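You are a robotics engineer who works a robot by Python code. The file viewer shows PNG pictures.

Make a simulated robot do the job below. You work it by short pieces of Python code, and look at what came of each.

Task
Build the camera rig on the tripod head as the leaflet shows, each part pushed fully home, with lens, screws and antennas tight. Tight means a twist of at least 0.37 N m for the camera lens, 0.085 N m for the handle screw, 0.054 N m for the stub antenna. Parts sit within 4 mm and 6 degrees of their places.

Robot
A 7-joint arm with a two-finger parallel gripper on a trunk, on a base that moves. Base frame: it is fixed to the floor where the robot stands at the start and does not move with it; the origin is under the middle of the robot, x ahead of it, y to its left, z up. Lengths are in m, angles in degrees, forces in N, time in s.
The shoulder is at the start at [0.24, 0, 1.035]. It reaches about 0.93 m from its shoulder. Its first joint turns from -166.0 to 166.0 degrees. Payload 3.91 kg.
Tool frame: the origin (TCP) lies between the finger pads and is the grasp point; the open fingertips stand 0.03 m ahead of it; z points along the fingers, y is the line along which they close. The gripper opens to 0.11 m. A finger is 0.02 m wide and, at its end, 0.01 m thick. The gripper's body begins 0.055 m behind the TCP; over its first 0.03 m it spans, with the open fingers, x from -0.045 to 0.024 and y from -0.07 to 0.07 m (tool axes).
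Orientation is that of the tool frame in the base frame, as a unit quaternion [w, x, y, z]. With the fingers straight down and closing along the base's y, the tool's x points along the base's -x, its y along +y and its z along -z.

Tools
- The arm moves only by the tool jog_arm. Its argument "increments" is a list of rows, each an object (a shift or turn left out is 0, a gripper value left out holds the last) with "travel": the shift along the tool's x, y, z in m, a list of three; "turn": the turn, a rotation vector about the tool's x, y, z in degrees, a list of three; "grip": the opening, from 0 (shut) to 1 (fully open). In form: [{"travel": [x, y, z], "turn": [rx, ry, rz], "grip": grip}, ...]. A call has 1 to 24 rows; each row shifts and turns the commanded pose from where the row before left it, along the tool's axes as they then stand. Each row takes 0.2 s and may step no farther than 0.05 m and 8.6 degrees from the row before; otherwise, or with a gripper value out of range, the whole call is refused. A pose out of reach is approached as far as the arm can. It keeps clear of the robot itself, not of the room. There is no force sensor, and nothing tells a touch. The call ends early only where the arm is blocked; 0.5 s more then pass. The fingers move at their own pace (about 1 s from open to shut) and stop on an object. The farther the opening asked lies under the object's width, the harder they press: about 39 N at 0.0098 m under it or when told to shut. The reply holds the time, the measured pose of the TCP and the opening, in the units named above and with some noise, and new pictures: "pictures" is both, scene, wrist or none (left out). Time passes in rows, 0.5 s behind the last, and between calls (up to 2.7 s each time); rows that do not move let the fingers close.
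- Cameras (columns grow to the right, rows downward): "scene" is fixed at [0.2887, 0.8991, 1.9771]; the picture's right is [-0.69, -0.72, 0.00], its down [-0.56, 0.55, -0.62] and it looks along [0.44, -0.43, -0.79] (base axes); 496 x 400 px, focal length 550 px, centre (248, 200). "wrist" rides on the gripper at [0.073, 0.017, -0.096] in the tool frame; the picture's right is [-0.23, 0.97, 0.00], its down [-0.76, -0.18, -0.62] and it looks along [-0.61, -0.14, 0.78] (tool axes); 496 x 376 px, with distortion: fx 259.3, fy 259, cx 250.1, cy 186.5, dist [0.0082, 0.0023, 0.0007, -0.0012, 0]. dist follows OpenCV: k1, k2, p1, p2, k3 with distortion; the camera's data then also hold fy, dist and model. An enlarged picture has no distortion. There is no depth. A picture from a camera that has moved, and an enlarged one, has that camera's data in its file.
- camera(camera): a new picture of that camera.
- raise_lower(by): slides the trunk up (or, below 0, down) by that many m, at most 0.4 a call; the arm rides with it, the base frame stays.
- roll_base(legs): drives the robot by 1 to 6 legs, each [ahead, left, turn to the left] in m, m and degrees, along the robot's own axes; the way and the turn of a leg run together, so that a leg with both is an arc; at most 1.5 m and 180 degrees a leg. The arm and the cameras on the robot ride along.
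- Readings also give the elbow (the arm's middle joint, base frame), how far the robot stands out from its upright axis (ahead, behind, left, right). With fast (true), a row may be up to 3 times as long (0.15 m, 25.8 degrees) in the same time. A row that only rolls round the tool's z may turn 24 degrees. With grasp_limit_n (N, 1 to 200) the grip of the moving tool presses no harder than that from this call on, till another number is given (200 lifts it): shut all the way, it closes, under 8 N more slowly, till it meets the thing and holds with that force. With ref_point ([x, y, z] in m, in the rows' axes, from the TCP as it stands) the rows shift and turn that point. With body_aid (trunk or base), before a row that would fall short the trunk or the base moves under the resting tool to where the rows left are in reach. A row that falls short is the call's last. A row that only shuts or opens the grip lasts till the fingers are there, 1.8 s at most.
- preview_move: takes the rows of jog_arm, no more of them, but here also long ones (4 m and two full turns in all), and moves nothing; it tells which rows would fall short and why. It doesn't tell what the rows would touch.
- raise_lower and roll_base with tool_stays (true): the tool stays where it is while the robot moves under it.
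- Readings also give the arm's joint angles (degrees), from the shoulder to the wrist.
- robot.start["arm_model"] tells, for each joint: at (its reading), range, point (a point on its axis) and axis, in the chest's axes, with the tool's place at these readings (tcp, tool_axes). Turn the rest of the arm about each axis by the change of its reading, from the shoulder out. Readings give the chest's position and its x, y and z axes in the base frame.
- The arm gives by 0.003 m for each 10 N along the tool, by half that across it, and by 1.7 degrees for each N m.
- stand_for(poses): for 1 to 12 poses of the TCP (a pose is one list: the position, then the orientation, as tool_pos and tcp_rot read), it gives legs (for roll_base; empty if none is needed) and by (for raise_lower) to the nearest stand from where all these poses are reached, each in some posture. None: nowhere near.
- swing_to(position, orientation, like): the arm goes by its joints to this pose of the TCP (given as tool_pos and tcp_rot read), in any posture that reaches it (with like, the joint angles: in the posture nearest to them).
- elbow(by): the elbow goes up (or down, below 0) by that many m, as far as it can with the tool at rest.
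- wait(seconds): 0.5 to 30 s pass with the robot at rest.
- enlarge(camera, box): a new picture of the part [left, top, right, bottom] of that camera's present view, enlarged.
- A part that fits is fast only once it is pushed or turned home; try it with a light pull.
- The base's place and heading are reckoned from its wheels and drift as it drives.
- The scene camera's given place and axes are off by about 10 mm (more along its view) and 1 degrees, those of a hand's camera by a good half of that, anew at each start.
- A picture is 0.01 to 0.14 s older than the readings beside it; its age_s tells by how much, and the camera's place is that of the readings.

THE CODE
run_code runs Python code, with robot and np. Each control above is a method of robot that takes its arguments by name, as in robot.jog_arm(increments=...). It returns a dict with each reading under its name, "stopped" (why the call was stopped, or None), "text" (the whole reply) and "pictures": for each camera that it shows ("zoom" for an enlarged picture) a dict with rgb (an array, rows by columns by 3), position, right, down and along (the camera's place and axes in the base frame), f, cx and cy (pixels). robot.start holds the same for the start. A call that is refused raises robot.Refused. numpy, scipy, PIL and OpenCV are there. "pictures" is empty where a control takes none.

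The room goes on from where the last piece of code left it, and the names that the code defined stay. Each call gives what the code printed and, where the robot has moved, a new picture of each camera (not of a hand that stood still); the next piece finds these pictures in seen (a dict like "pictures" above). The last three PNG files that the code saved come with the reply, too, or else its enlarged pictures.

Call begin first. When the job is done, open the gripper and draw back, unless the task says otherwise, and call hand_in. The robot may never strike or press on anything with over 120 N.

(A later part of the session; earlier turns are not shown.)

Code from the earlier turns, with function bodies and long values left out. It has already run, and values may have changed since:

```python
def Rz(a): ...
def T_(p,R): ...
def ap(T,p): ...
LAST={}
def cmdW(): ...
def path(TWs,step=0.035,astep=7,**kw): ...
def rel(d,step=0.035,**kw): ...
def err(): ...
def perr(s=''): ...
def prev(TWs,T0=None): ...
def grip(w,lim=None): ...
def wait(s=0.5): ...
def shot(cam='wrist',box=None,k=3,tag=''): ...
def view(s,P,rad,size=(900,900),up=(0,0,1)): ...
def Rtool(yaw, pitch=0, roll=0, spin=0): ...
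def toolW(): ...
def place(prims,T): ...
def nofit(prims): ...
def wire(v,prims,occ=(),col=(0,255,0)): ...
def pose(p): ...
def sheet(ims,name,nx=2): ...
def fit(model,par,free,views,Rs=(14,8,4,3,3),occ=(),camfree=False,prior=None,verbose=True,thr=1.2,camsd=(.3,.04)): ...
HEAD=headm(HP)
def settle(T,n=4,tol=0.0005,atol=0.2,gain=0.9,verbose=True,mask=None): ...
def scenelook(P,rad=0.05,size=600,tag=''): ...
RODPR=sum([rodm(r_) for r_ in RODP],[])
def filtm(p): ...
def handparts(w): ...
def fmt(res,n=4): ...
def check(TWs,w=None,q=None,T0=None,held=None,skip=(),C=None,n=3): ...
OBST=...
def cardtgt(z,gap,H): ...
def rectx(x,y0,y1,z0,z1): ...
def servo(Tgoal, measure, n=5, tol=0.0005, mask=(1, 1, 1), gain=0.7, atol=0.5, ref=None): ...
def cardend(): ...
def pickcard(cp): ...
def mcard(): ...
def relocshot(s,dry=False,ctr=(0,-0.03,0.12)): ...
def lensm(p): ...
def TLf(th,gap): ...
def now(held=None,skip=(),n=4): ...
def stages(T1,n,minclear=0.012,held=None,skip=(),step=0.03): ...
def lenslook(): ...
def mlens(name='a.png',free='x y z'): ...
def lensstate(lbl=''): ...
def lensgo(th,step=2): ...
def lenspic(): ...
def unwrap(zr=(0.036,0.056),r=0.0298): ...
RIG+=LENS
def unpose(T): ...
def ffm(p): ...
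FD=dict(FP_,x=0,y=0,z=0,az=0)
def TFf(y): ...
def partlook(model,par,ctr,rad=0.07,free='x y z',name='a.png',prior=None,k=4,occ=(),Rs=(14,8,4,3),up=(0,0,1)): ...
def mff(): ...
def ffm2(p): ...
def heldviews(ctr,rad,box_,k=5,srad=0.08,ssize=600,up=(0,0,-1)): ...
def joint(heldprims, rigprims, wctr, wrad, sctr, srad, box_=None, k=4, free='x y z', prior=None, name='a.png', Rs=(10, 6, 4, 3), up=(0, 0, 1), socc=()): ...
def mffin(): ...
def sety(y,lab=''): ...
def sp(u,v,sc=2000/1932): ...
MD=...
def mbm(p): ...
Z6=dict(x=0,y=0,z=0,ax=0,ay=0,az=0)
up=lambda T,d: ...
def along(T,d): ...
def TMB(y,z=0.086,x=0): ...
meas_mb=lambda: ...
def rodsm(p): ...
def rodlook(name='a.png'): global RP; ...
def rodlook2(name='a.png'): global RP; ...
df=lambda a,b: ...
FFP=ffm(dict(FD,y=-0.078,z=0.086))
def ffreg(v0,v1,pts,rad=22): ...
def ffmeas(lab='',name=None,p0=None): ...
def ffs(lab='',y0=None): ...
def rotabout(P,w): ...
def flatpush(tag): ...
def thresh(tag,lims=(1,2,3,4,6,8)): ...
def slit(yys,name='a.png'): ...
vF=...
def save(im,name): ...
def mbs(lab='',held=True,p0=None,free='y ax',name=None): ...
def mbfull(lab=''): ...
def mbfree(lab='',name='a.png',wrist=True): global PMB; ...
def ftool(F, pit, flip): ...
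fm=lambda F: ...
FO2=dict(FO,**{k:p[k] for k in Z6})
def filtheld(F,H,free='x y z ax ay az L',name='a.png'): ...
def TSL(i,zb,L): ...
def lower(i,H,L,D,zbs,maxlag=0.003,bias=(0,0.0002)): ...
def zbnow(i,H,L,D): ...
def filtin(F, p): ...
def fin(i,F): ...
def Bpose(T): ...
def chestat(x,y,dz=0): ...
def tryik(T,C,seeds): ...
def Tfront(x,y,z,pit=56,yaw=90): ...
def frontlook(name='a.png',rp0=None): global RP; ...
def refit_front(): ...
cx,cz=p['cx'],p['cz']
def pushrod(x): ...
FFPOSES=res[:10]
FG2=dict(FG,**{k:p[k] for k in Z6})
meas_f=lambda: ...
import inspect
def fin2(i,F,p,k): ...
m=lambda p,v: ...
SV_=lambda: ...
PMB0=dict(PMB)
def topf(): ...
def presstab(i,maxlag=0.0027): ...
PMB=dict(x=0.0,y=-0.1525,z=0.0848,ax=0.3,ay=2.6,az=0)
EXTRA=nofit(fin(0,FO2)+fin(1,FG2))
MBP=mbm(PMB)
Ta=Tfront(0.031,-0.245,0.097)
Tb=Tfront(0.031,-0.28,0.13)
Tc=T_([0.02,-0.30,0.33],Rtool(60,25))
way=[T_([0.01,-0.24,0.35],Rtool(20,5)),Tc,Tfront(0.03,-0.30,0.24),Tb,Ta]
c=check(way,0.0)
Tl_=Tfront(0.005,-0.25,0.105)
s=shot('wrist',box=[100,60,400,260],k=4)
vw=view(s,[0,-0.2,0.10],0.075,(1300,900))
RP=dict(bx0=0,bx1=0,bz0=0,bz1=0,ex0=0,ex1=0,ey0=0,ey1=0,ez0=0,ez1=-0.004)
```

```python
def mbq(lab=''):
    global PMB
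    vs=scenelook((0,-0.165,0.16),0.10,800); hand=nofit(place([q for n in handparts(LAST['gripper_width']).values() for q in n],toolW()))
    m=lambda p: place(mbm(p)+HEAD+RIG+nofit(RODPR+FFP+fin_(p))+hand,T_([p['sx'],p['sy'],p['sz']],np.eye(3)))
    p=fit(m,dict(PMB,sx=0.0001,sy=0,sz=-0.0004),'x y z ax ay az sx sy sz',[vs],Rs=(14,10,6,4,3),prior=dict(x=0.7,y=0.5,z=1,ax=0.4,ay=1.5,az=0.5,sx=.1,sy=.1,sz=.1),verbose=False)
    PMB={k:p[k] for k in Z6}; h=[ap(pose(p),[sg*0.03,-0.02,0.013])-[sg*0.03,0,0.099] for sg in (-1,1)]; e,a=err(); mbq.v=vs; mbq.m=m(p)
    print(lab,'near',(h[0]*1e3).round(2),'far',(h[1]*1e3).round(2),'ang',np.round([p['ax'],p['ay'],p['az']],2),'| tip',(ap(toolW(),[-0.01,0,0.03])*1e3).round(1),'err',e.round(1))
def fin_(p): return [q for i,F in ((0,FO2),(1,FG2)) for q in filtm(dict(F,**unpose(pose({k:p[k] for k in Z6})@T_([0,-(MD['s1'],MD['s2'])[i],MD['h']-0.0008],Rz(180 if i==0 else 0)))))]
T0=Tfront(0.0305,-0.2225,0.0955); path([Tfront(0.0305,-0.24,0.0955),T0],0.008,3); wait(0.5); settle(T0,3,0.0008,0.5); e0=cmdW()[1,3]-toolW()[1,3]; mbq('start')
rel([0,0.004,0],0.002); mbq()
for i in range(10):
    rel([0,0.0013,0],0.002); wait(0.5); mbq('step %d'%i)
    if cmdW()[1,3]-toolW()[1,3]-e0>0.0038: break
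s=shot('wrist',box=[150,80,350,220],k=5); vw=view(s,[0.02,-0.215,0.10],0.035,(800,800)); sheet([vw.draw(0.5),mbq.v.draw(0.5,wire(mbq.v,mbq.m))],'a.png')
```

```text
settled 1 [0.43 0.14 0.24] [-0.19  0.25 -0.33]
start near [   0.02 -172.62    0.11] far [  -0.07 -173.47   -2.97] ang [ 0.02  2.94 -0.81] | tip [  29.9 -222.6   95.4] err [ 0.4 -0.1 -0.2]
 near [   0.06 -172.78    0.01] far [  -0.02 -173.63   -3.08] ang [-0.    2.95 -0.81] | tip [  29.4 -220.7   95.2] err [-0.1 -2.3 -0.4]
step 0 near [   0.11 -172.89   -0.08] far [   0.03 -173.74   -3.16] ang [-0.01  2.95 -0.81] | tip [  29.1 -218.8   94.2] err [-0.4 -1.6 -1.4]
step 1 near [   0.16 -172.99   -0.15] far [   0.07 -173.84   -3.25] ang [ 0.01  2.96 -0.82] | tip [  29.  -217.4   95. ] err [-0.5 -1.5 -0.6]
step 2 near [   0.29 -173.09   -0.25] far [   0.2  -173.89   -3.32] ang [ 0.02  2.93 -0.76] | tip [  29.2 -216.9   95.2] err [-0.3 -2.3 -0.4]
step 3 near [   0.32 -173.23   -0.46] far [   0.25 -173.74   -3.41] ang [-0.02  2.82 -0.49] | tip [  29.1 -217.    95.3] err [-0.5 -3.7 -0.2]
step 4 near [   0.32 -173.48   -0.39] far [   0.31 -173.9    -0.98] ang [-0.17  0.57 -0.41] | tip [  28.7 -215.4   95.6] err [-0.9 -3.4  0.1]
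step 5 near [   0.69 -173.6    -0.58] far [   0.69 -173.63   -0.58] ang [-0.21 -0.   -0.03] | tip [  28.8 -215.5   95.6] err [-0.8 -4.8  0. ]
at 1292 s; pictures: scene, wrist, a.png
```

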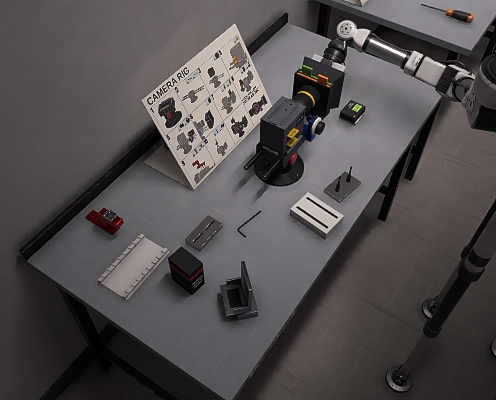

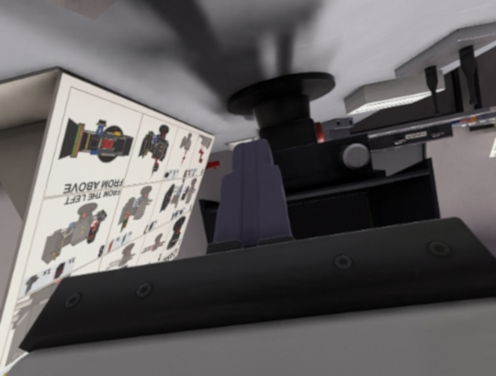

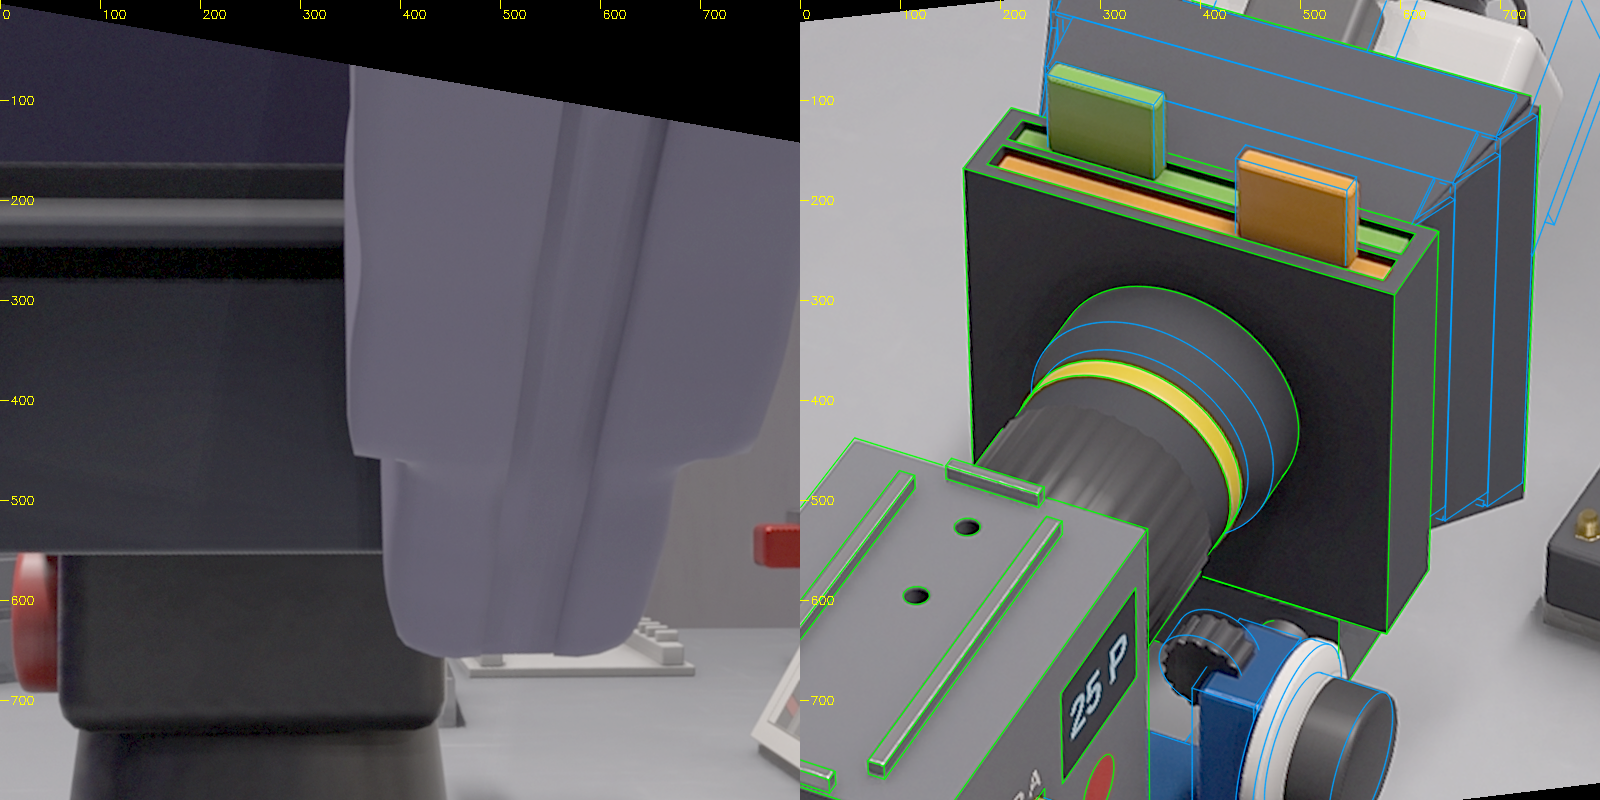

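```python
rel([0,-0.006,0],0.002); rel([0,-0.012,0],0.004); PMB=dict(PMB0); mbq('free')
def pushfront(x,z=0.0985,maxlag=0.0038):
    T0=Tfront(x,-0.2215,z); path([Tfront(x,-0.232,z),T0],0.008,3); wait(0.5); settle(T0,3,0.0008,0.5); e0=cmdW()[1,3]-toolW()[1,3]
    rel([0,0.003,0],0.002)
    for i in range(10):
        rel([0,0.0013,0],0.002); wait(0.5); lag=cmdW()[1,3]-toolW()[1,3]-e0; print('   tip',(ap(toolW(),[-0.01,0,0.03])*1e3).round(1),'lag %.1f'%(lag*1e3))
        if lag>maxlag: break
    rel([0,-0.006,0],0.002); rel([0,-0.012,0],0.004)
path([Tfront(0.03,-0.234,0.0985)]); path([Tfront(-0.03,-0.234,0.0985)],0.02)
print(now()); pushfront(-0.03)
PMB=dict(PMB0); mbq('free'); ffs('FF')
sheet([mbq.v.draw(0.5,wire(mbq.v,mbq.m)),ffs.v.draw(0.5),vF.draw(0.5)],'a.png')
```

```text
free near [   0.39 -173.07    0.02] far [   0.39 -173.01    0.05] ang [-0.25 -0.03  0.06] | tip [  27.9 -231.    93.8] err [-1.7 -2.3 -1.8]
   now J [81, 55, -78, 88, 110, -93, -82] fingers-matte 17; fingers-rods 20; fingers-receiver 37; fingers-screws 54
[(np.float64(0.016798237608860202), 'fingers', 'matte'), (np.float64(0.01993728334601433), 'fingers', 'rods'), (np.float64(0.036590525117091745), 'fingers', 'receiver'), (np.float64(0.054042282756003326), 'fingers', 'screws'), (np.float64(0.056117016217691724), 'cam', 'receiver'), (np.float64(0.0656658992443942), 'cam', 'table'), (np.float64(0.07166394070208856), 'body', 'receiver'), (np.float64(0.07546665188490517), 'body', 'matte'), (np.float64(0.08648640749598624), 'body', 'screws'), (np.float64(0.09571232715560203), 'arm', 'receiver'), (np.float64(0.11316212275417255), 'arm', 'matte'), (np.float64(0.11686994411228836), 'arm', 'screws'), (np.float64(0.11983786078907974), 'arm', 'table'), (np.float64(0.1333244841683235), 'arm', 'rods'), (np.float64(0.17952776296710277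), 'arm', 'lens'), (np.float64(0.23208064659331362), 'arm', 'ff'), (np.float64(0.2482637707838608), 'arm', 'leaflet'), (np.float64(0.26954116649510423), 'arm', 'body'), (np.float64(0.27649600515851885), 'arm', 'head'), (np.float64(0.3055003114306905), 'arm', 'ants'), (np.float64(0.3335277629671028), 'arm', 'cards'), (np.float64(0.3523415069605326), 'arm', 'wall'), (np.float64(0.39618651924449166), 'arm', 'filters'), (np.float64(0.5651504466223083), 'arm', 'plate'), (np.float64(0.6274474243188725), 'arm', 'cardholder'), (np.float64(0.6909942609882149), 'arm', 'battery'), (np.float64(0.7691457357300336), 'arm', 'rack'), (np.float64(0.8240274175047623), 'arm', 'handle'), (9, 'body', 'ants'), (9, 'body', 'battery'), (9, 'body', 'body'), (9, 'body', 'cardholder'), (9, 'body', 'cards'), (9, 'body', 'ff'), (9, 'body', 'filters'), (9, 'body', 'handle'), (9, 'body', 'head'), (9, 'body', 'leaflet'), (9, 'body', 'lens'), (9, 'body', 'plate'), (9, 'body', 'rack'), (9, 'body', 'rods'), (9, 'body', 'table'), (9, 'body', 'wall'), (9, 'cam', 'ants'), (9, 'cam', 'battery'), (9, 'cam', 'body'), (9, 'cam', 'cardholder'), (9, 'cam', 'cards'), (9, 'cam', 'ff'), (9, 'cam', 'filters'), (9, 'cam', 'handle'), (9, 'cam', 'head'), (9, 'cam', 'leaflet'), (9, 'cam', 'lens'), (9, 'cam', 'matte'), (9, 'cam', 'plate'), (9, 'cam', 'rack'), (9, 'cam', 'rods'), (9, 'cam', 'screws'), (9, 'cam', 'wall'), (9, 'fingers', 'ants'), (9, 'fingers', 'battery'), (9, 'fingers', 'body'), (9, 'fingers', 'cardholder'), (9, 'fingers', 'cards'), (9, 'fingers', 'ff'), (9, 'fingers', 'filters'), (9, 'fingers', 'handle'), (9, 'fingers', 'head'), (9, 'fingers', 'leaflet'), (9, 'fingers', 'lens'), (9, 'fingers', 'plate'), (9, 'fingers', 'rack'), (9, 'fingers', 'table'), (9, 'fingers', 'wall')]
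settled 1 [-0.04  0.47  0.61] [-0.22  0.27 -0.26]
   tip [ -31.2 -217.5   97.6] lag -0.1
   tip [ -32.2 -216.8   97.9] lag 0.4
   tip [ -31.5 -216.5   97.3] lag 1.4
   tip [ -31.2 -216.5   97.4] lag 2.8
   tip [ -31.  -216.    97.1] lag 3.5
   tip [ -31.2 -216.    97. ] lag 4.8
free near [   0.31 -173.03    0.05] far [   0.31 -172.97    0.06] ang [-0.24 -0.01  0.05] | tip [ -30.4 -229.9   97.6] err [ 0.  -3.3 -1.1]
FF FF y -78.73 ay -0.59 | tool y -260.4 lag 3.3 w 0.0003
at 1306 s; pictures: scene, wrist, a.png
```

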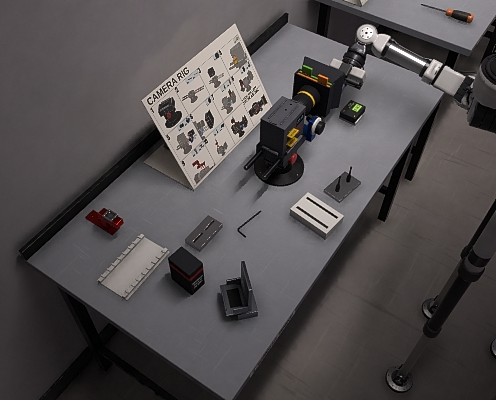

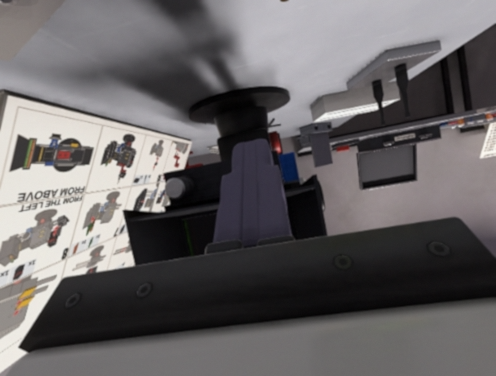

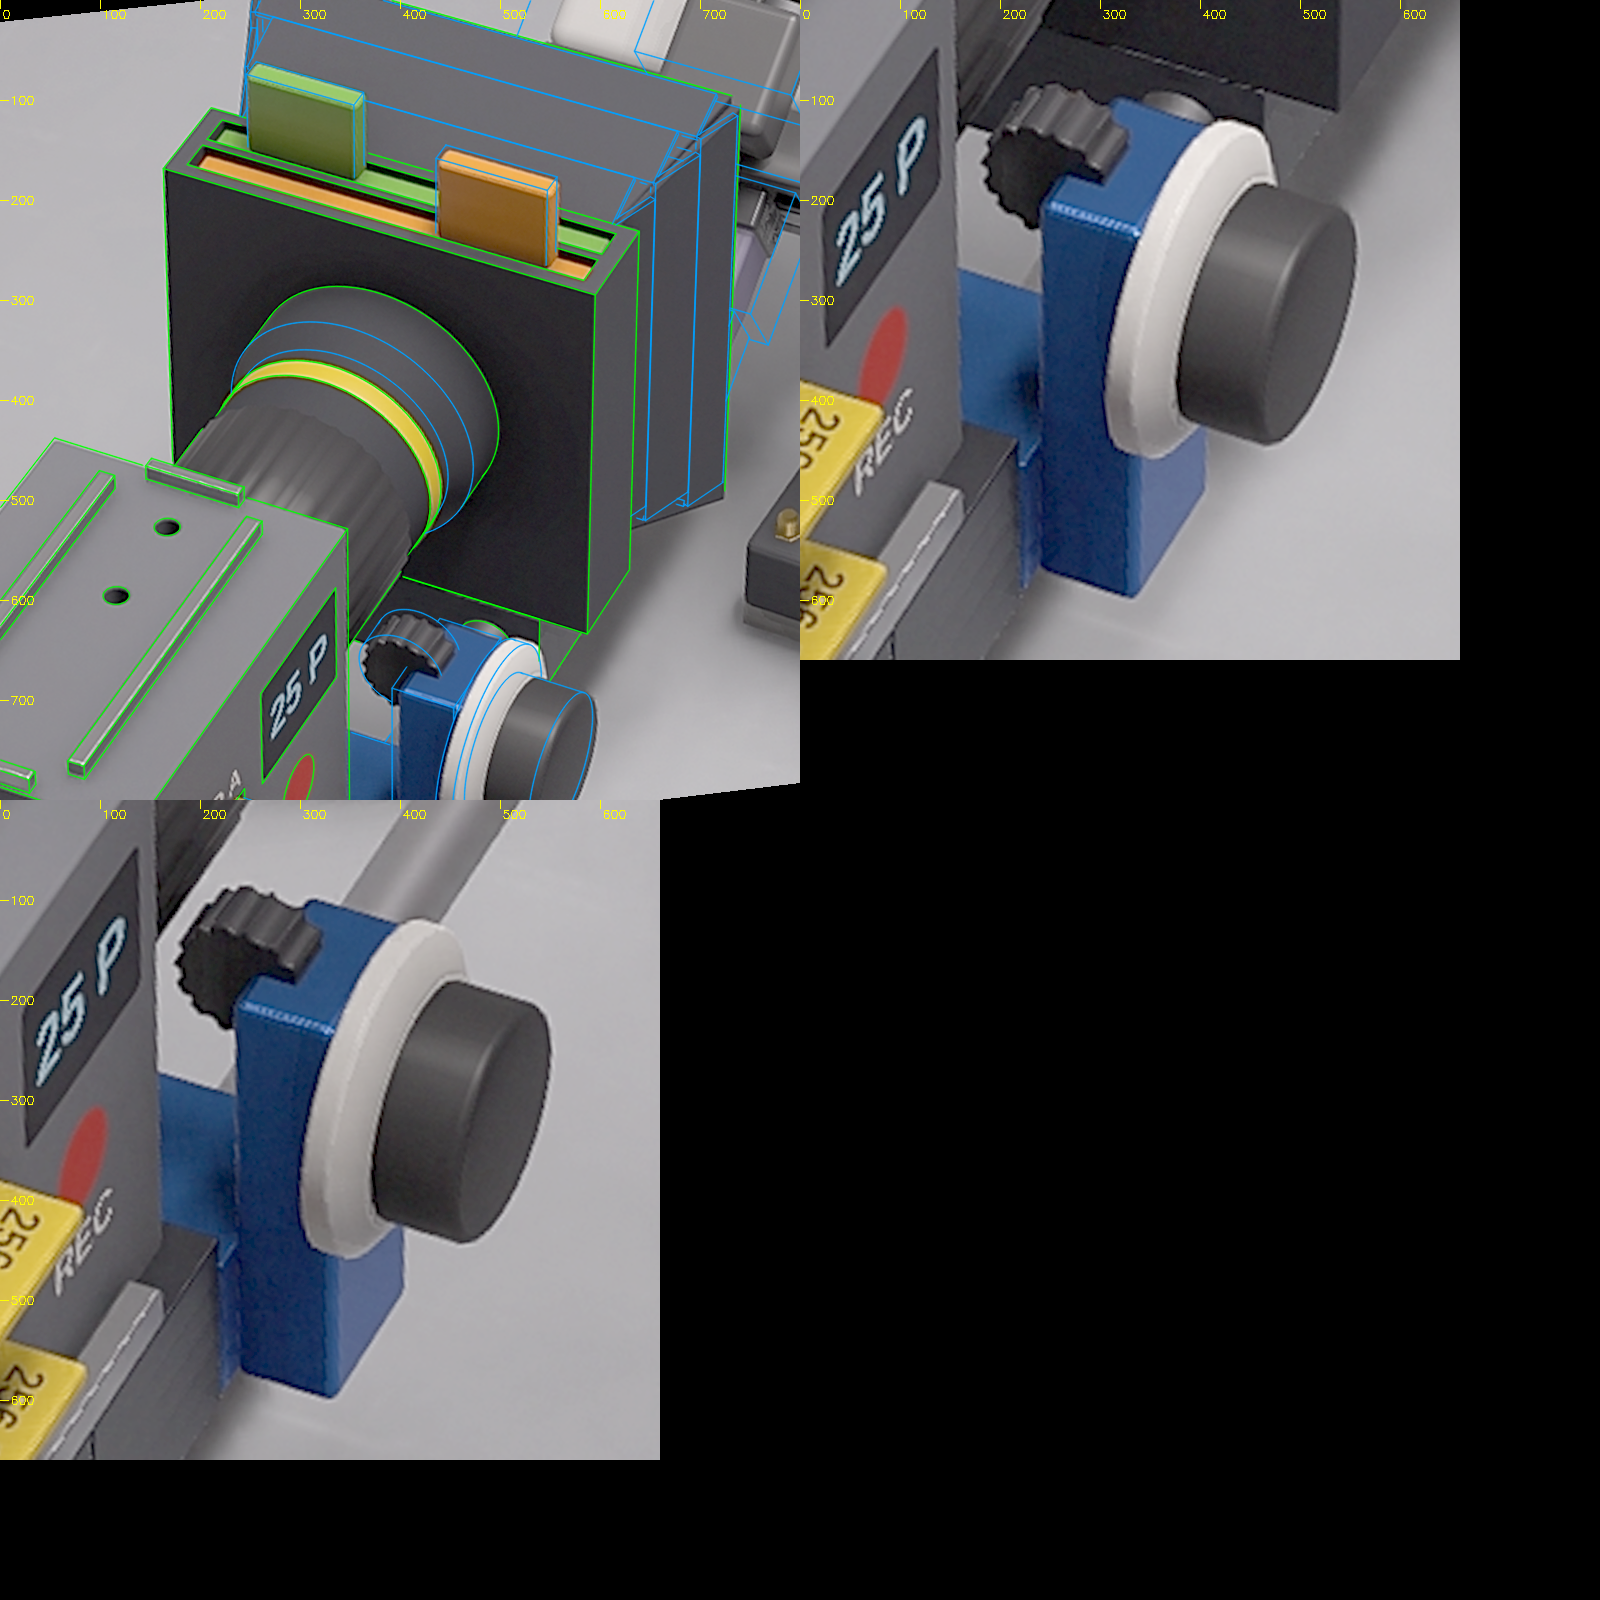

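```python
PMB=dict(PMB0,y=-0.1528); MBP=mbm(PMB); EXTRA=nofit(fin(0,FO2)+fin(1,FG2)); OBST['matte']=MBP+EXTRA
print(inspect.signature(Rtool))
def Tblk(y,z=0.0935,pit=85,x=0.0,spin=180):
    R=Rtool(90,pit)@Rz(spin); return T_(np.array([x,y,z])-R@np.array([0,0,0.03]),R)
print(np.round(Tblk(-0.182),3))
way=[Tfront(0.0,-0.27,0.12),Tfront(0.0,-0.28,0.20)]+[Tblk(-0.28,0.20,60,spin=s_) for s_ in (60,120,180)]+[Tblk(-0.27,0.15,80),Tblk(-0.24,0.0935)]
c=check(way,0.102); print(c,prev(way)[:200])
check([Tblk(-0.182)],0.102,T0=way[-1],q=None)
```

```text
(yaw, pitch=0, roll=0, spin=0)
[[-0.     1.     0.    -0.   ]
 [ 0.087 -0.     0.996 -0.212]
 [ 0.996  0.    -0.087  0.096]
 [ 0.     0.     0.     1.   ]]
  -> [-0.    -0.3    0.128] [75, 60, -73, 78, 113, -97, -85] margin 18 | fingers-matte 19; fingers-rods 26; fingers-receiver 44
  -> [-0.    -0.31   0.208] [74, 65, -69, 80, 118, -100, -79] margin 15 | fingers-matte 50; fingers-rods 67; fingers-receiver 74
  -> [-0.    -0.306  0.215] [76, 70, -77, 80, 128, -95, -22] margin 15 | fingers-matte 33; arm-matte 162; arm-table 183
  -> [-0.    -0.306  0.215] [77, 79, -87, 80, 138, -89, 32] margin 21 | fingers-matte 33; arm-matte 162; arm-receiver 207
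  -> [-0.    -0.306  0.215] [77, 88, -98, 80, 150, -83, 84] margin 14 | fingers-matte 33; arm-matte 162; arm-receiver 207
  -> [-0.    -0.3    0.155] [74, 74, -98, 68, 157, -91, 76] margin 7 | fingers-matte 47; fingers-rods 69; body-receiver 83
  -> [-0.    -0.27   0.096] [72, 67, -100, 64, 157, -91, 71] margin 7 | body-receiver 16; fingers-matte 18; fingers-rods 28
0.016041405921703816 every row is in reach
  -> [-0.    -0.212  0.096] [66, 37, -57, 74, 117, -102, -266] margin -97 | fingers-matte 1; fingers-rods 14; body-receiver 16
at 1306 s; pictures: scene, wrist
```

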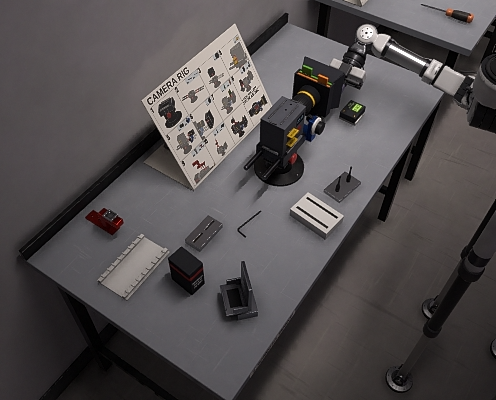

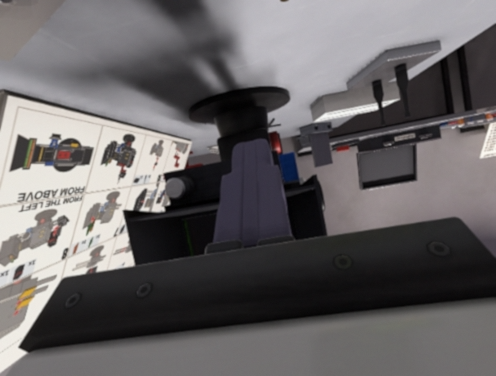

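```python
print(len(FFPOSES)); 
for i,q in enumerate(FFPOSES): print(i,[np.round(a,4) if not isinstance(a,np.ndarray) else (a[:3,3].round(4) if a.ndim==2 else a.round(3)) for a in q])
print(FD)
```

```text
10
Traceback (most recent call last):
  File "code224", line 2, in <module>
    for i,q in enumerate(FFPOSES): print(i,[np.round(a,4) if not isinstance(a,np.ndarray) else (a[:3,3].round(4) if a.ndim==2 else a.round(3)) for a in q])
                                            ~~~~~~~~^^^^^
numpy._core._exceptions._UFuncNoLoopError: ufunc 'multiply' did not contain a loop with signature matching types (dtype('<U57'), dtype('float64')) -> None
at 1306 s; pictures: none, as the robot has not moved
```

```python
for i,q in enumerate(FFPOSES): print(i,q[:-1],q[-1][:3,3].round(4), 'tip',ap(q[-1],[0,0,0.03]).round(4))
print(np.round(FFPOSES[1][-1],3))
print({k:round(float(v),4) for k,v in FD.items()})
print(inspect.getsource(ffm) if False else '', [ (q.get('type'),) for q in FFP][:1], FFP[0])
```

```text
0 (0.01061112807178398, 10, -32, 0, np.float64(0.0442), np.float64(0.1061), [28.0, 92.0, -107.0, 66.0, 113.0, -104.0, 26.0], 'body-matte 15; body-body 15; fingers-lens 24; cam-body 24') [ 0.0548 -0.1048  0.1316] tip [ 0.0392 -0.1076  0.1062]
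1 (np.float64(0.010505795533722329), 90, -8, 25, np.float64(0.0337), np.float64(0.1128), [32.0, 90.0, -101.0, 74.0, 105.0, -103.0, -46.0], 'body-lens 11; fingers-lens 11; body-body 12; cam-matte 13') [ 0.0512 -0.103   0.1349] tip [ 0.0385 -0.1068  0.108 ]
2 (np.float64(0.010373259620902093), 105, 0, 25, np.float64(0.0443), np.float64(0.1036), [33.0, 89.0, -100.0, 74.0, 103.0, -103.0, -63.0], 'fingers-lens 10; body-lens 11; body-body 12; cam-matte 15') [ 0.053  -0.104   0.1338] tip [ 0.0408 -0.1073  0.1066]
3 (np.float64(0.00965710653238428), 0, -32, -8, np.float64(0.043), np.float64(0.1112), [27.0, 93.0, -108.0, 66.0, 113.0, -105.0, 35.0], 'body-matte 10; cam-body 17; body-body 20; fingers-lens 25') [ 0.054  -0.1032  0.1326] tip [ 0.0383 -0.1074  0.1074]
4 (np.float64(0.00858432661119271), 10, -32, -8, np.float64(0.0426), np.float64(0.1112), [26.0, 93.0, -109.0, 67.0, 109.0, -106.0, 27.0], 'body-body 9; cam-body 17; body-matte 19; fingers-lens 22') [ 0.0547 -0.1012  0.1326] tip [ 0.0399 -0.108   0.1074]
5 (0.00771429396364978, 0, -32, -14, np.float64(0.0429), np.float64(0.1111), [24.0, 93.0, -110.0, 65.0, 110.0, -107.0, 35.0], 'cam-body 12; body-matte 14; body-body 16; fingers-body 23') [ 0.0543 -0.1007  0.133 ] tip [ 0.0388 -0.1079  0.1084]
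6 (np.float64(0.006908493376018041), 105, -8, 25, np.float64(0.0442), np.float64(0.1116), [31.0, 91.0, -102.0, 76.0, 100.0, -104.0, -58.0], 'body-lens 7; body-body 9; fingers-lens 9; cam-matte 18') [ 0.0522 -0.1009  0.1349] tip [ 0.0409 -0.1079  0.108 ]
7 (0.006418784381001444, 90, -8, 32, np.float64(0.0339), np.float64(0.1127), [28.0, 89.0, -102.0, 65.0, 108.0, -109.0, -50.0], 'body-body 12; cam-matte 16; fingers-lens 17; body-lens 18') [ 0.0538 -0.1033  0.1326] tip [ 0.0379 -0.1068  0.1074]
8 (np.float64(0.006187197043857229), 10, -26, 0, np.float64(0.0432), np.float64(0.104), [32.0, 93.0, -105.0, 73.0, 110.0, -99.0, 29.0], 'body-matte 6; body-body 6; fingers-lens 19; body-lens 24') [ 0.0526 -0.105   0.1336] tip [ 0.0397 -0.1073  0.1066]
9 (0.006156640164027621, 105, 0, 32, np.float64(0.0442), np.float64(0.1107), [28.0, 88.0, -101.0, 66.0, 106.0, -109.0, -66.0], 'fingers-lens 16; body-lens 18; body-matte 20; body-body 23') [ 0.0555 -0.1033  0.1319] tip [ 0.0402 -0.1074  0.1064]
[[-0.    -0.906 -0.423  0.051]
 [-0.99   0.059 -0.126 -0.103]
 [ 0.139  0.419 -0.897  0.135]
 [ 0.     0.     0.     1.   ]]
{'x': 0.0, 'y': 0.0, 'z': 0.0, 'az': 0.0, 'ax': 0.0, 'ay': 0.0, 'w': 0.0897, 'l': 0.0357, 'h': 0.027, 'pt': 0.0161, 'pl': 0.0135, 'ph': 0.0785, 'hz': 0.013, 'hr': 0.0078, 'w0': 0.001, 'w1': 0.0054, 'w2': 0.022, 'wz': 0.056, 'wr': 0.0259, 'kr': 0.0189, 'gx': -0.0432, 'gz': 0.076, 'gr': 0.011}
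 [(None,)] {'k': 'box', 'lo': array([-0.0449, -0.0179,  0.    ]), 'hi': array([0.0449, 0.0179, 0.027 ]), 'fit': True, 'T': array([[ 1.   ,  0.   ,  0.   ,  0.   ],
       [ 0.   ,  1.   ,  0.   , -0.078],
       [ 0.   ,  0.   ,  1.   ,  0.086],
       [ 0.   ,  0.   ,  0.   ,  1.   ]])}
at 1306 s; pictures: none, as the robot has not moved
```

```python
TFc=FFPOSES[1][-1]; sh=lambda T,d: T_(T[:3,3]+np.array(d,float),T[:3,:3])
Tn=sh(TFc,[0,-0.006,0])
way=[Tfront(0.0,-0.27,0.12),Tfront(0.02,-0.29,0.25),T_([0.06,-0.24,0.36],Rtool(90,10,10)),sh(along(Tn,-0.12),[0.0,-0.01,0.08]),sh(along(Tn,-0.10),[0.005,-0.012,0]),sh(along(Tn,-0.04),[0.004,-0.004,0]),Tn]
c=check(way,0.0,n=6); print(c,prev(way)[:300])
```

```text
-> [-0.    -0.3    0.128] [75, 60, -73, 78, 113, -97, -85] margin 18 | fingers-matte 19; fingers-rods 26; fingers-receiver 44; fingers-screws 60; cam-receiver 66; body-receiver 80
  -> [ 0.02  -0.32   0.258] [70, 71, -65, 75, 122, -102, -77] margin 13 | fingers-matte 59; arm-matte 149; arm-receiver 150; arm-table 157; arm-screws 166; arm-rods 188
  -> [ 0.06 -0.24  0.36] [53, 99, -74, 75, 109, -112, -61] margin 3 | fingers-matte 60; arm-matte 180; arm-wall 226; arm-table 227; arm-lens 255; arm-receiver 257
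  -> [ 0.102 -0.104  0.323] [23, 101, -88, 53, 105, -123, -55] margin -8 | arm-wall 133; arm-matte 152; arm-leaflet 174; arm-lens 209; arm-body 211; arm-ff 251
  -> [ 0.098 -0.108  0.225] [26, 93, -92, 59, 102, -115, -53] margin -6 | fingers-matte 36; fingers-lens 51; fingers-body 59; body-matte 81; arm-matte 105; arm-leaflet 118
  -> [ 0.072 -0.108  0.171] [31, 89, -94, 68, 100, -110, -49] margin 1 | fingers-lens 22; body-body 28; fingers-matte 31; body-matte 33; fingers-ff 33; fingers-body 42
  -> [ 0.051 -0.109  0.135] [33, 86, -95, 74, 99, -107, -46] margin 6 | fingers-rods 3; fingers-ff 6; body-lens 10; cam-matte 10; fingers-lens 11; body-body 16
0.0030277383975230113 every row is in reach
at 1306 s; pictures: scene, wrist
```

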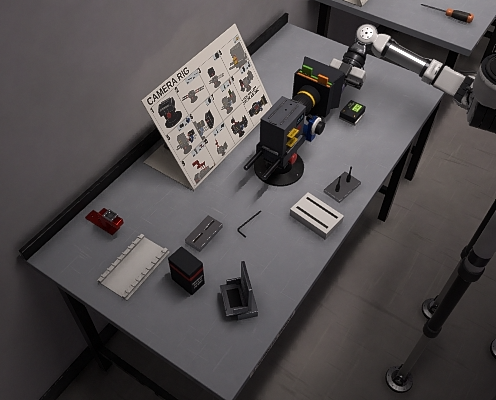

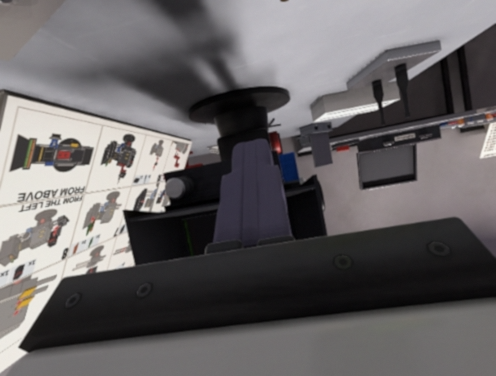

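```python
way=[Tfront(0.0,-0.27,0.12),Tfront(0.02,-0.29,0.25),T_([0.06,-0.24,0.35],Rtool(90,10,5)),T_([0.095,-0.115,0.32],Rtool(90,-8,8)),T_([0.095,-0.11,0.225],Rtool(90,-8,17)),sh(along(Tn,-0.04),[0.004,-0.004,0])]
c=check(way,0.0,n=6); print(c,prev(way)[:300])
if c>0.015:
    path(way[:-1]); path([way[-1]],0.015,3); wait(0.5); _=now(); perr()
    s=shot('wrist',box=[130,20,400,230],k=4); vw=view(s,[0.03,-0.1,0.115],0.05,(1100,1000))
    sheet([vw.draw(0.5,wire(vw,FFP+RODPR+HEAD+RIG+nofit(MBP)))],'a.png')
```

```text
-> [-0.    -0.3    0.128] [75, 60, -73, 78, 113, -97, -85] margin 18 | fingers-matte 19; fingers-rods 26; fingers-receiver 44; fingers-screws 60; cam-receiver 66; body-receiver 80
  -> [ 0.02  -0.32   0.258] [70, 71, -65, 75, 122, -102, -77] margin 13 | fingers-matte 59; arm-matte 149; arm-receiver 150; arm-table 157; arm-screws 166; arm-rods 188
  -> [ 0.06 -0.24  0.35] [56, 97, -74, 81, 106, -107, -60] margin 8 | fingers-matte 57; arm-matte 178; arm-table 225; arm-wall 244; arm-lens 251; arm-receiver 256
  -> [ 0.095 -0.115  0.32 ] [35, 102, -85, 75, 100, -109, -48] margin 6 | arm-matte 180; arm-wall 198; arm-body 203; arm-leaflet 212; arm-lens 227; arm-cards 267
  -> [ 0.095 -0.11   0.225] [31, 94, -91, 70, 99, -109, -49] margin 6 | fingers-matte 34; fingers-lens 49; fingers-body 58; body-matte 68; body-body 76; arm-matte 114
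  -> [ 0.072 -0.108  0.171] [31, 89, -94, 68, 100, -110, -49] margin 5 | fingers-lens 22; body-body 28; fingers-matte 30; body-matte 33; fingers-ff 33; fingers-body 42
0.01940725484078409 every row is in reach
   now J [30, 92, -101, 68, 105, -106, -50] fingers-lens 23; body-body 28; fingers-matte 30; body-matte 32
 pos [ 0.0736 -0.1092  0.1682] err mm [ 1.5 -1.2 -2.6] deg [0.05 0.21 0.11] w 0.0003 J [30, 92, -101, 68, 105, -106, -50]
at 1312 s; pictures: scene, wrist, a.png
```

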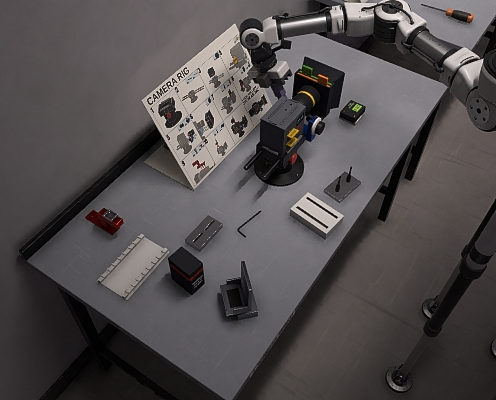

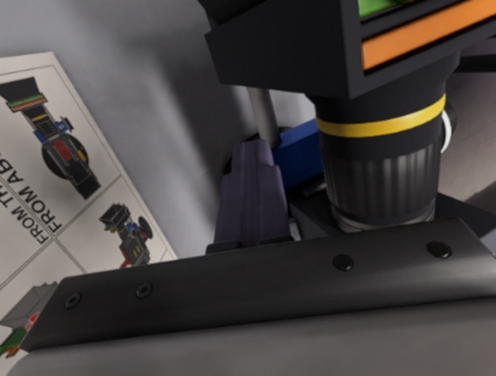

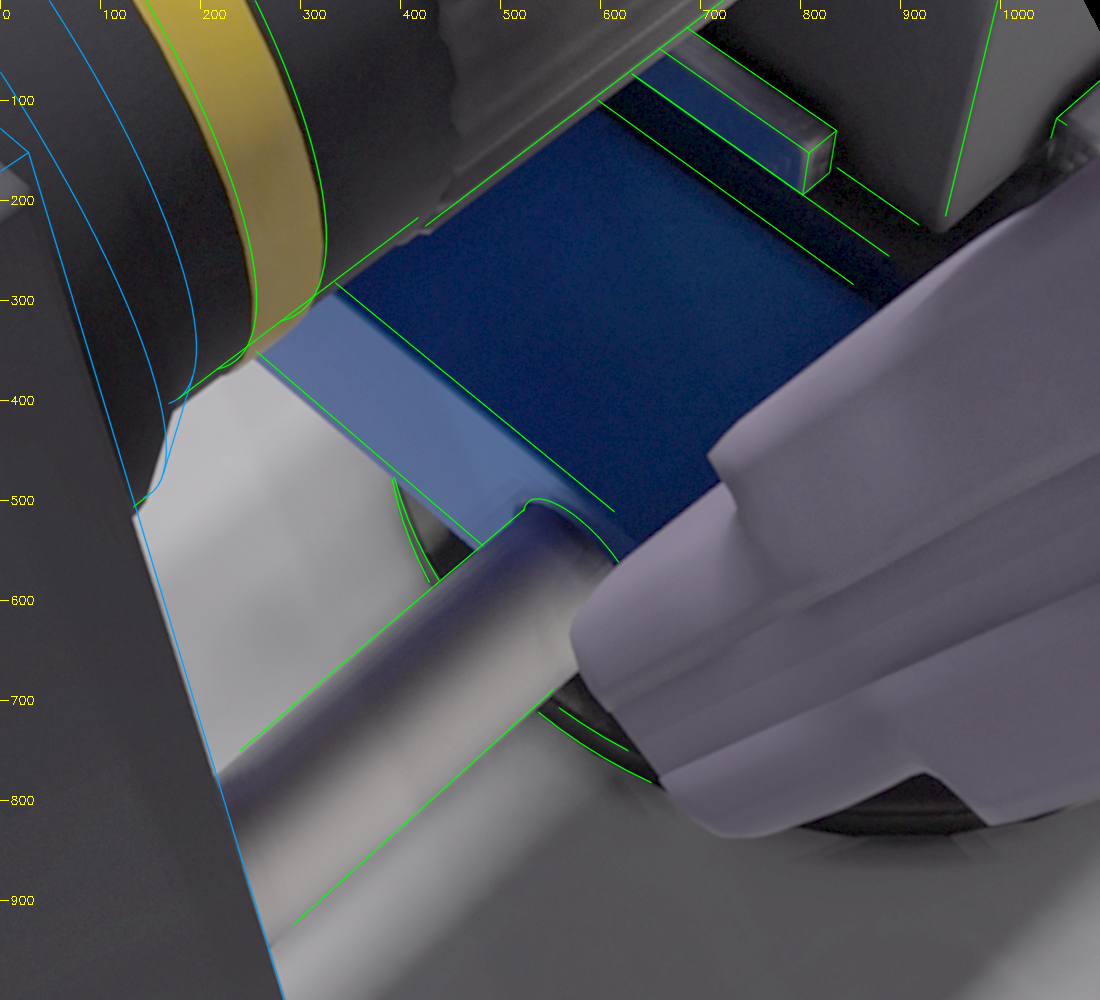

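```python
path([along(Tn,-0.012)],0.008); wait(0.5); settle(along(Tn,-0.008),3,0.0008,0.5)
e=err()[0]/1000; path([T_(Tn[:3,3]-e+[0,0,0.001],cmdW()[:3,:3])],0.003); wait(0.5); settle(up(Tn,0.0003),2,0.001,0.6); _=now()
e0=cmdW()[1,3]-toolW()[1,3]; print('e0',e0); ffs('start')
rel([0,0.003,0],0.002)
for i in range(14):
    rel([0,0.001,0],0.002); wait(0.5); ffs('step %d'%i); print('      tip',(ap(toolW(),[0,0,0.03])*1e3).round(1))
    if cmdW()[1,3]-toolW()[1,3]-e0>0.0045: break
s=shot('wrist',box=[130,60,400,230],k=4); vw=view(s,[0.03,-0.1,0.115],0.05,(1000,900))
sheet([vw.draw(0.5,wire(vw,FFP+RODPR+HEAD+RIG+nofit(MBP))),ffs.v.draw(0.5)],'a.png')
```

```text
settled 3 [ 0.6  -0.71  0.22] [-0.36  0.19 -0.2 ]
settled 2 [-0.98 -0.7  -0.41] [-0.07 -0.13  0.3 ]
   now J [32, 93, -105, 74, 108, -101, -47] fingers-rods 4; fingers-ff 5; cam-matte 11; body-lens 11
e0 0.0004115185970509083
start FF y -78.75 ay -0.58 | tool y -108.3 lag 0.4 w 0.0003
step 0 FF y -78.75 ay -0.58 | tool y -105.4 lag 1.5 w 0.0003
      tip [  37.9 -109.1  107.4]
step 1 FF y -78.91 ay -0.60 | tool y -103.9 lag 1.0 w 0.0003
      tip [  37.1 -107.5  107.2]
step 2 FF y -79.12 ay -0.55 | tool y -103.7 lag 1.8 w 0.0003
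      tip [  38.  -107.4  107.7]
step 3 FF y -79.00 ay -0.55 | tool y -103.7 lag 2.9 w 0.0003
      tip [  37.6 -107.6  108.1]
step 4 FF y -78.26 ay -0.59 | tool y -103.3 lag 3.4 w 0.0003
      tip [  37.1 -107.2  107.8]
step 5 FF y -78.26 ay -0.59 | tool y -103.5 lag 4.6 w 0.0003
      tip [  37.6 -107.4  107.2]
step 6 FF y -78.05 ay -0.55 | tool y -103.0 lag 5.2 w 0.0003
      tip [  37.6 -107.   107.8]
at 1328 s; pictures: scene, wrist, a.png
```

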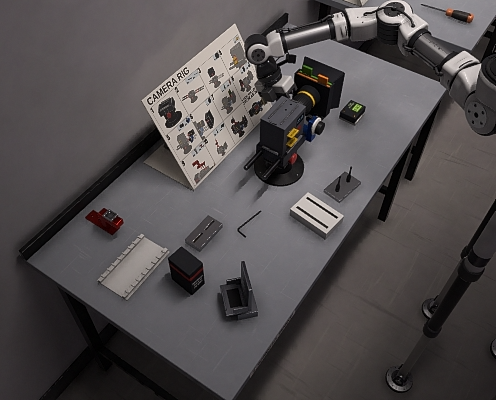

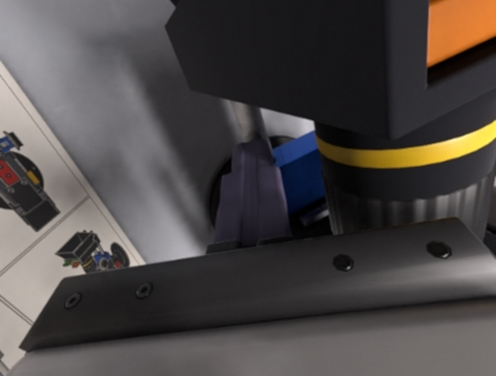

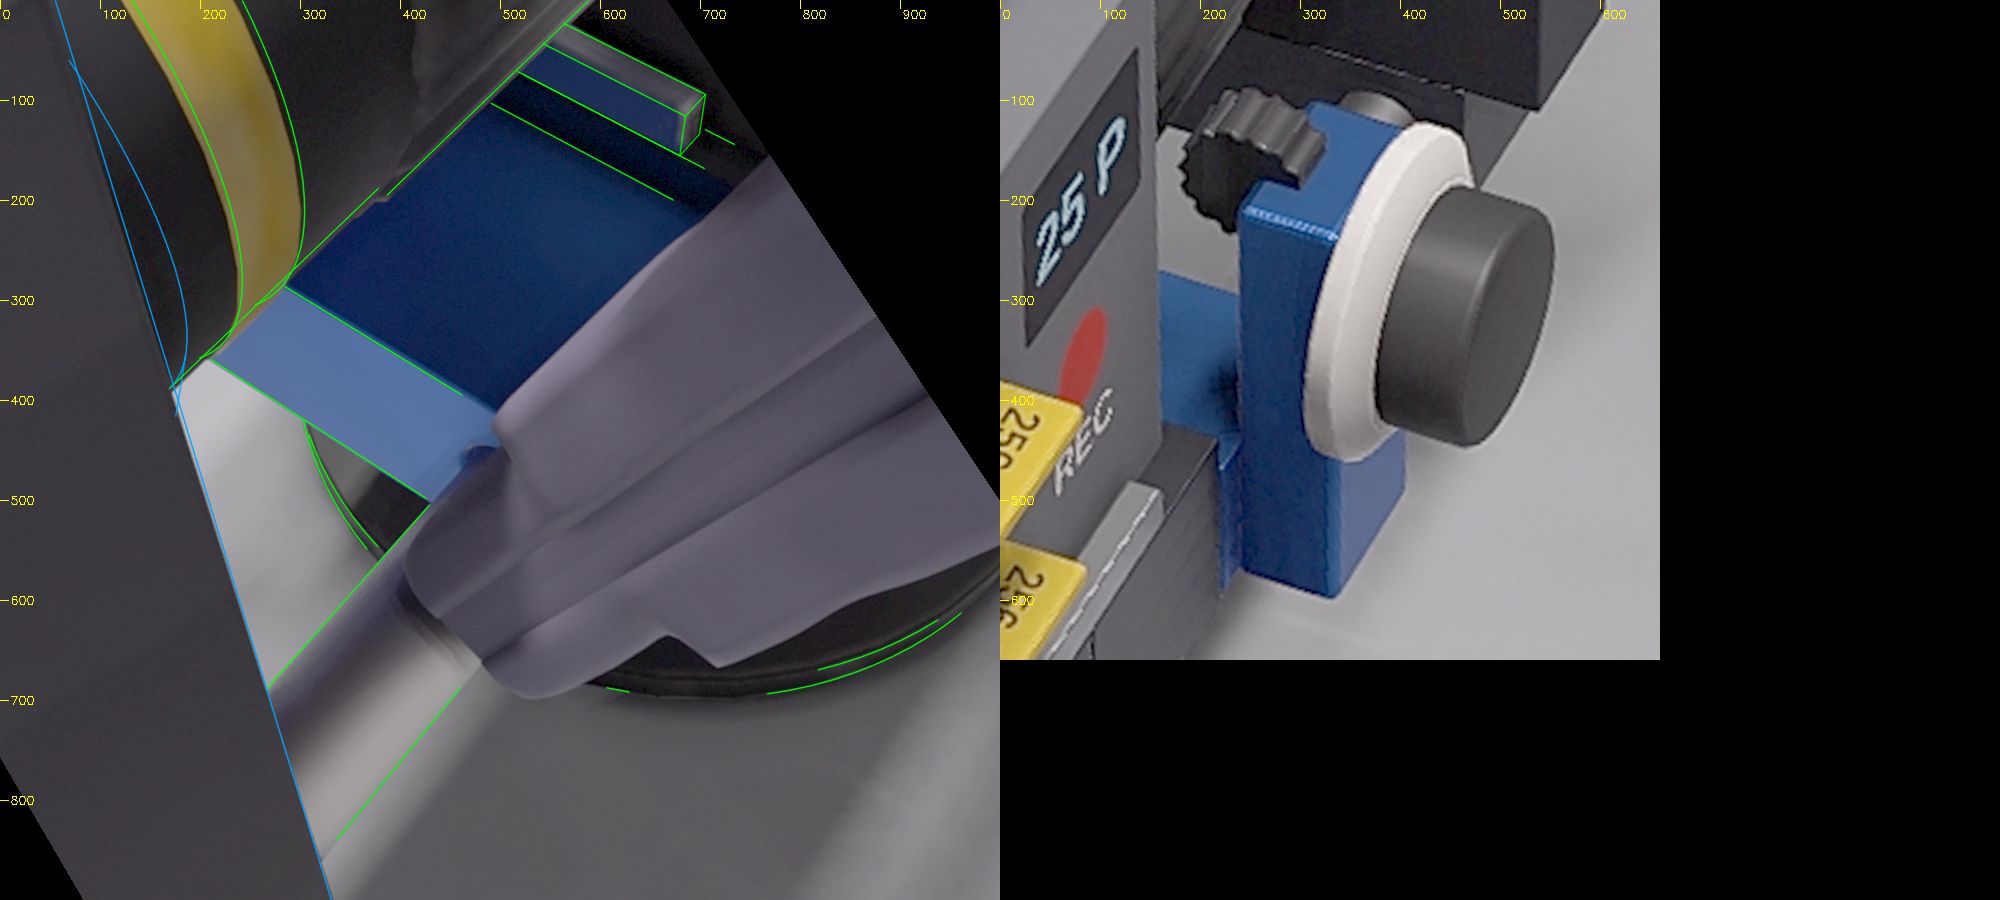

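```python
rel([0,0.0012,0],0.002); wait(0.5); ffs('more')
rel([0,-0.005,0],0.002); rel([0,-0.006,0.001],0.002); wait(0.5); ffs('free'); _=now()
C=cmdW(); path([along(C,-0.015)],0.006); path([way[-1]],0.012); path([way[-2]],0.02); wait(0.5); ffs('free'); PMB=dict(PMB0); mbq('box')
s=shot('wrist',box=[130,0,400,200],k=4); vw=view(s,[0.02,-0.12,0.14],0.07,(1100,1000))
sheet([vw.draw(0.5,wire(vw,FFP+RODPR+HEAD+RIG+nofit(MBP)))],'a.png')
```

```text
more FF y -78.05 ay -0.56 | tool y -103.0 lag 6.3 w 0.0003
free FF y -78.32 ay -0.75 | tool y -108.9 lag 1.3 w 0.0003
   now J [32, 93, -105, 74, 108, -101, -47] fingers-rods 3; fingers-ff 6; cam-matte 10; body-lens 10
free FF y -78.33 ay -0.75 | tool y -111.2 lag 1.2 w 0.0003
box near [   0.37 -173.07   -0.03] far [   0.37 -173.03    0.  ] ang [-0.24 -0.03  0.03] | tip [  83.9 -105.4  193.5] err [-2.3 -1.2 -1.7]
at 1334 s; pictures: scene, wrist, a.png
```

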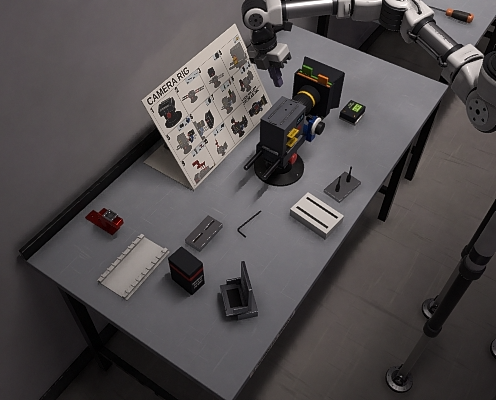

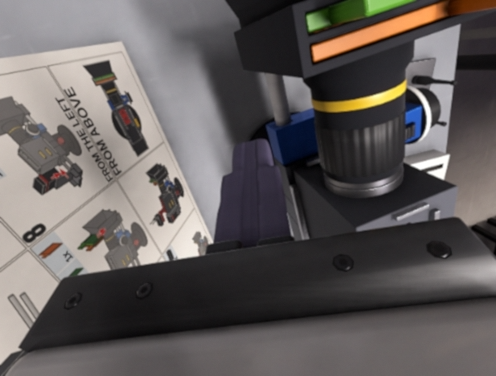

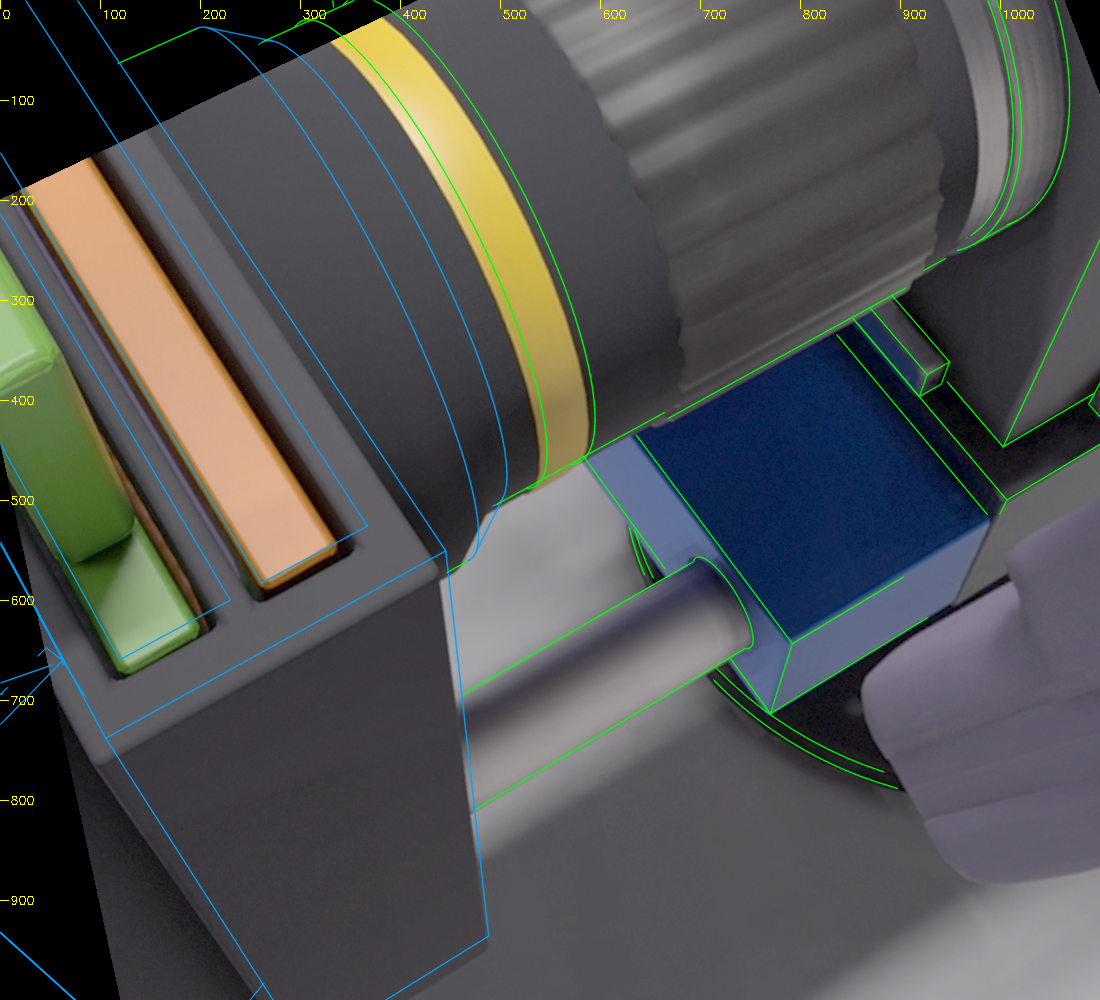

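```python
s0=vF.s; print({k:(np.round(v,4) if isinstance(v,np.ndarray) else v) for k,v in s0.items() if k in ('tool','cmd','w','id','tag','J')}); print(np.round(s0['WB']@s0['tool'],4))
print(ffs.v.s['id'])
for v_,lab in ((vF,'ref'),(ffs.v,'now')):
    p=fit(lambda p: ffm2(p)+nofit(HEAD+RIG+RODPR),dict(x=0,y=-0.078,z=0.086,ax=0,ay=0,az=0),'x y z ax ay az',[v_],Rs=(12,8,4,3),prior=dict(x=0.5,y=0.5,z=0.4,ax=1,ay=1,az=1))
r=df(vF,ffs.v); print(type(r))
sheet([vF.draw(0.5),ffs.v.draw(0.5),r] if isinstance(r,np.ndarray) else [vF.draw(0.5),ffs.v.draw(0.5)],'a.png')
```

```text
{'tool': array([[-0.9142, -0.1789, -0.3636,  1.0774],
       [-0.1929,  0.9812,  0.0022, -0.0456],
       [ 0.3564,  0.0721, -0.9315,  0.8829],
       [ 0.    ,  0.    ,  0.    ,  1.    ]]), 'tag': '', 'J': [48.1, 92.4, -108.5, 47.4, 108.1, -99.2, -2.1], 'w': 0.0, 'id': 276, 'cmd': array([[-0.9136, -0.1807, -0.3643,  1.0786],
       [-0.1945,  0.9809,  0.0012, -0.0479],
       [ 0.3571,  0.0719, -0.9313,  0.8834],
       [ 0.    ,  0.    ,  0.    ,  1.    ]])}
[[-0.9343  0.0218 -0.3558  0.0501]
 [-0.0054  0.9972  0.0752 -0.1094]
 [ 0.3564  0.0721 -0.9315  0.1331]
 [ 0.      0.      0.      1.    ]]
486
fit n [129] med px 0.58 x=0.08(0.25) y=-77.74(0.38) z=85.97(0.35) ax=0.35(0.40) ay=-0.05(0.14) az=0.06(0.27)
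fit n [112] med px 0.52 x=-0.03(0.23) y=-77.91(0.35) z=85.97(0.33) ax=0.07(0.34) ay=-0.70(0.12) az=0.25(0.22)
<class 'numpy.ndarray'>
at 1334 s; pictures: a.png
```

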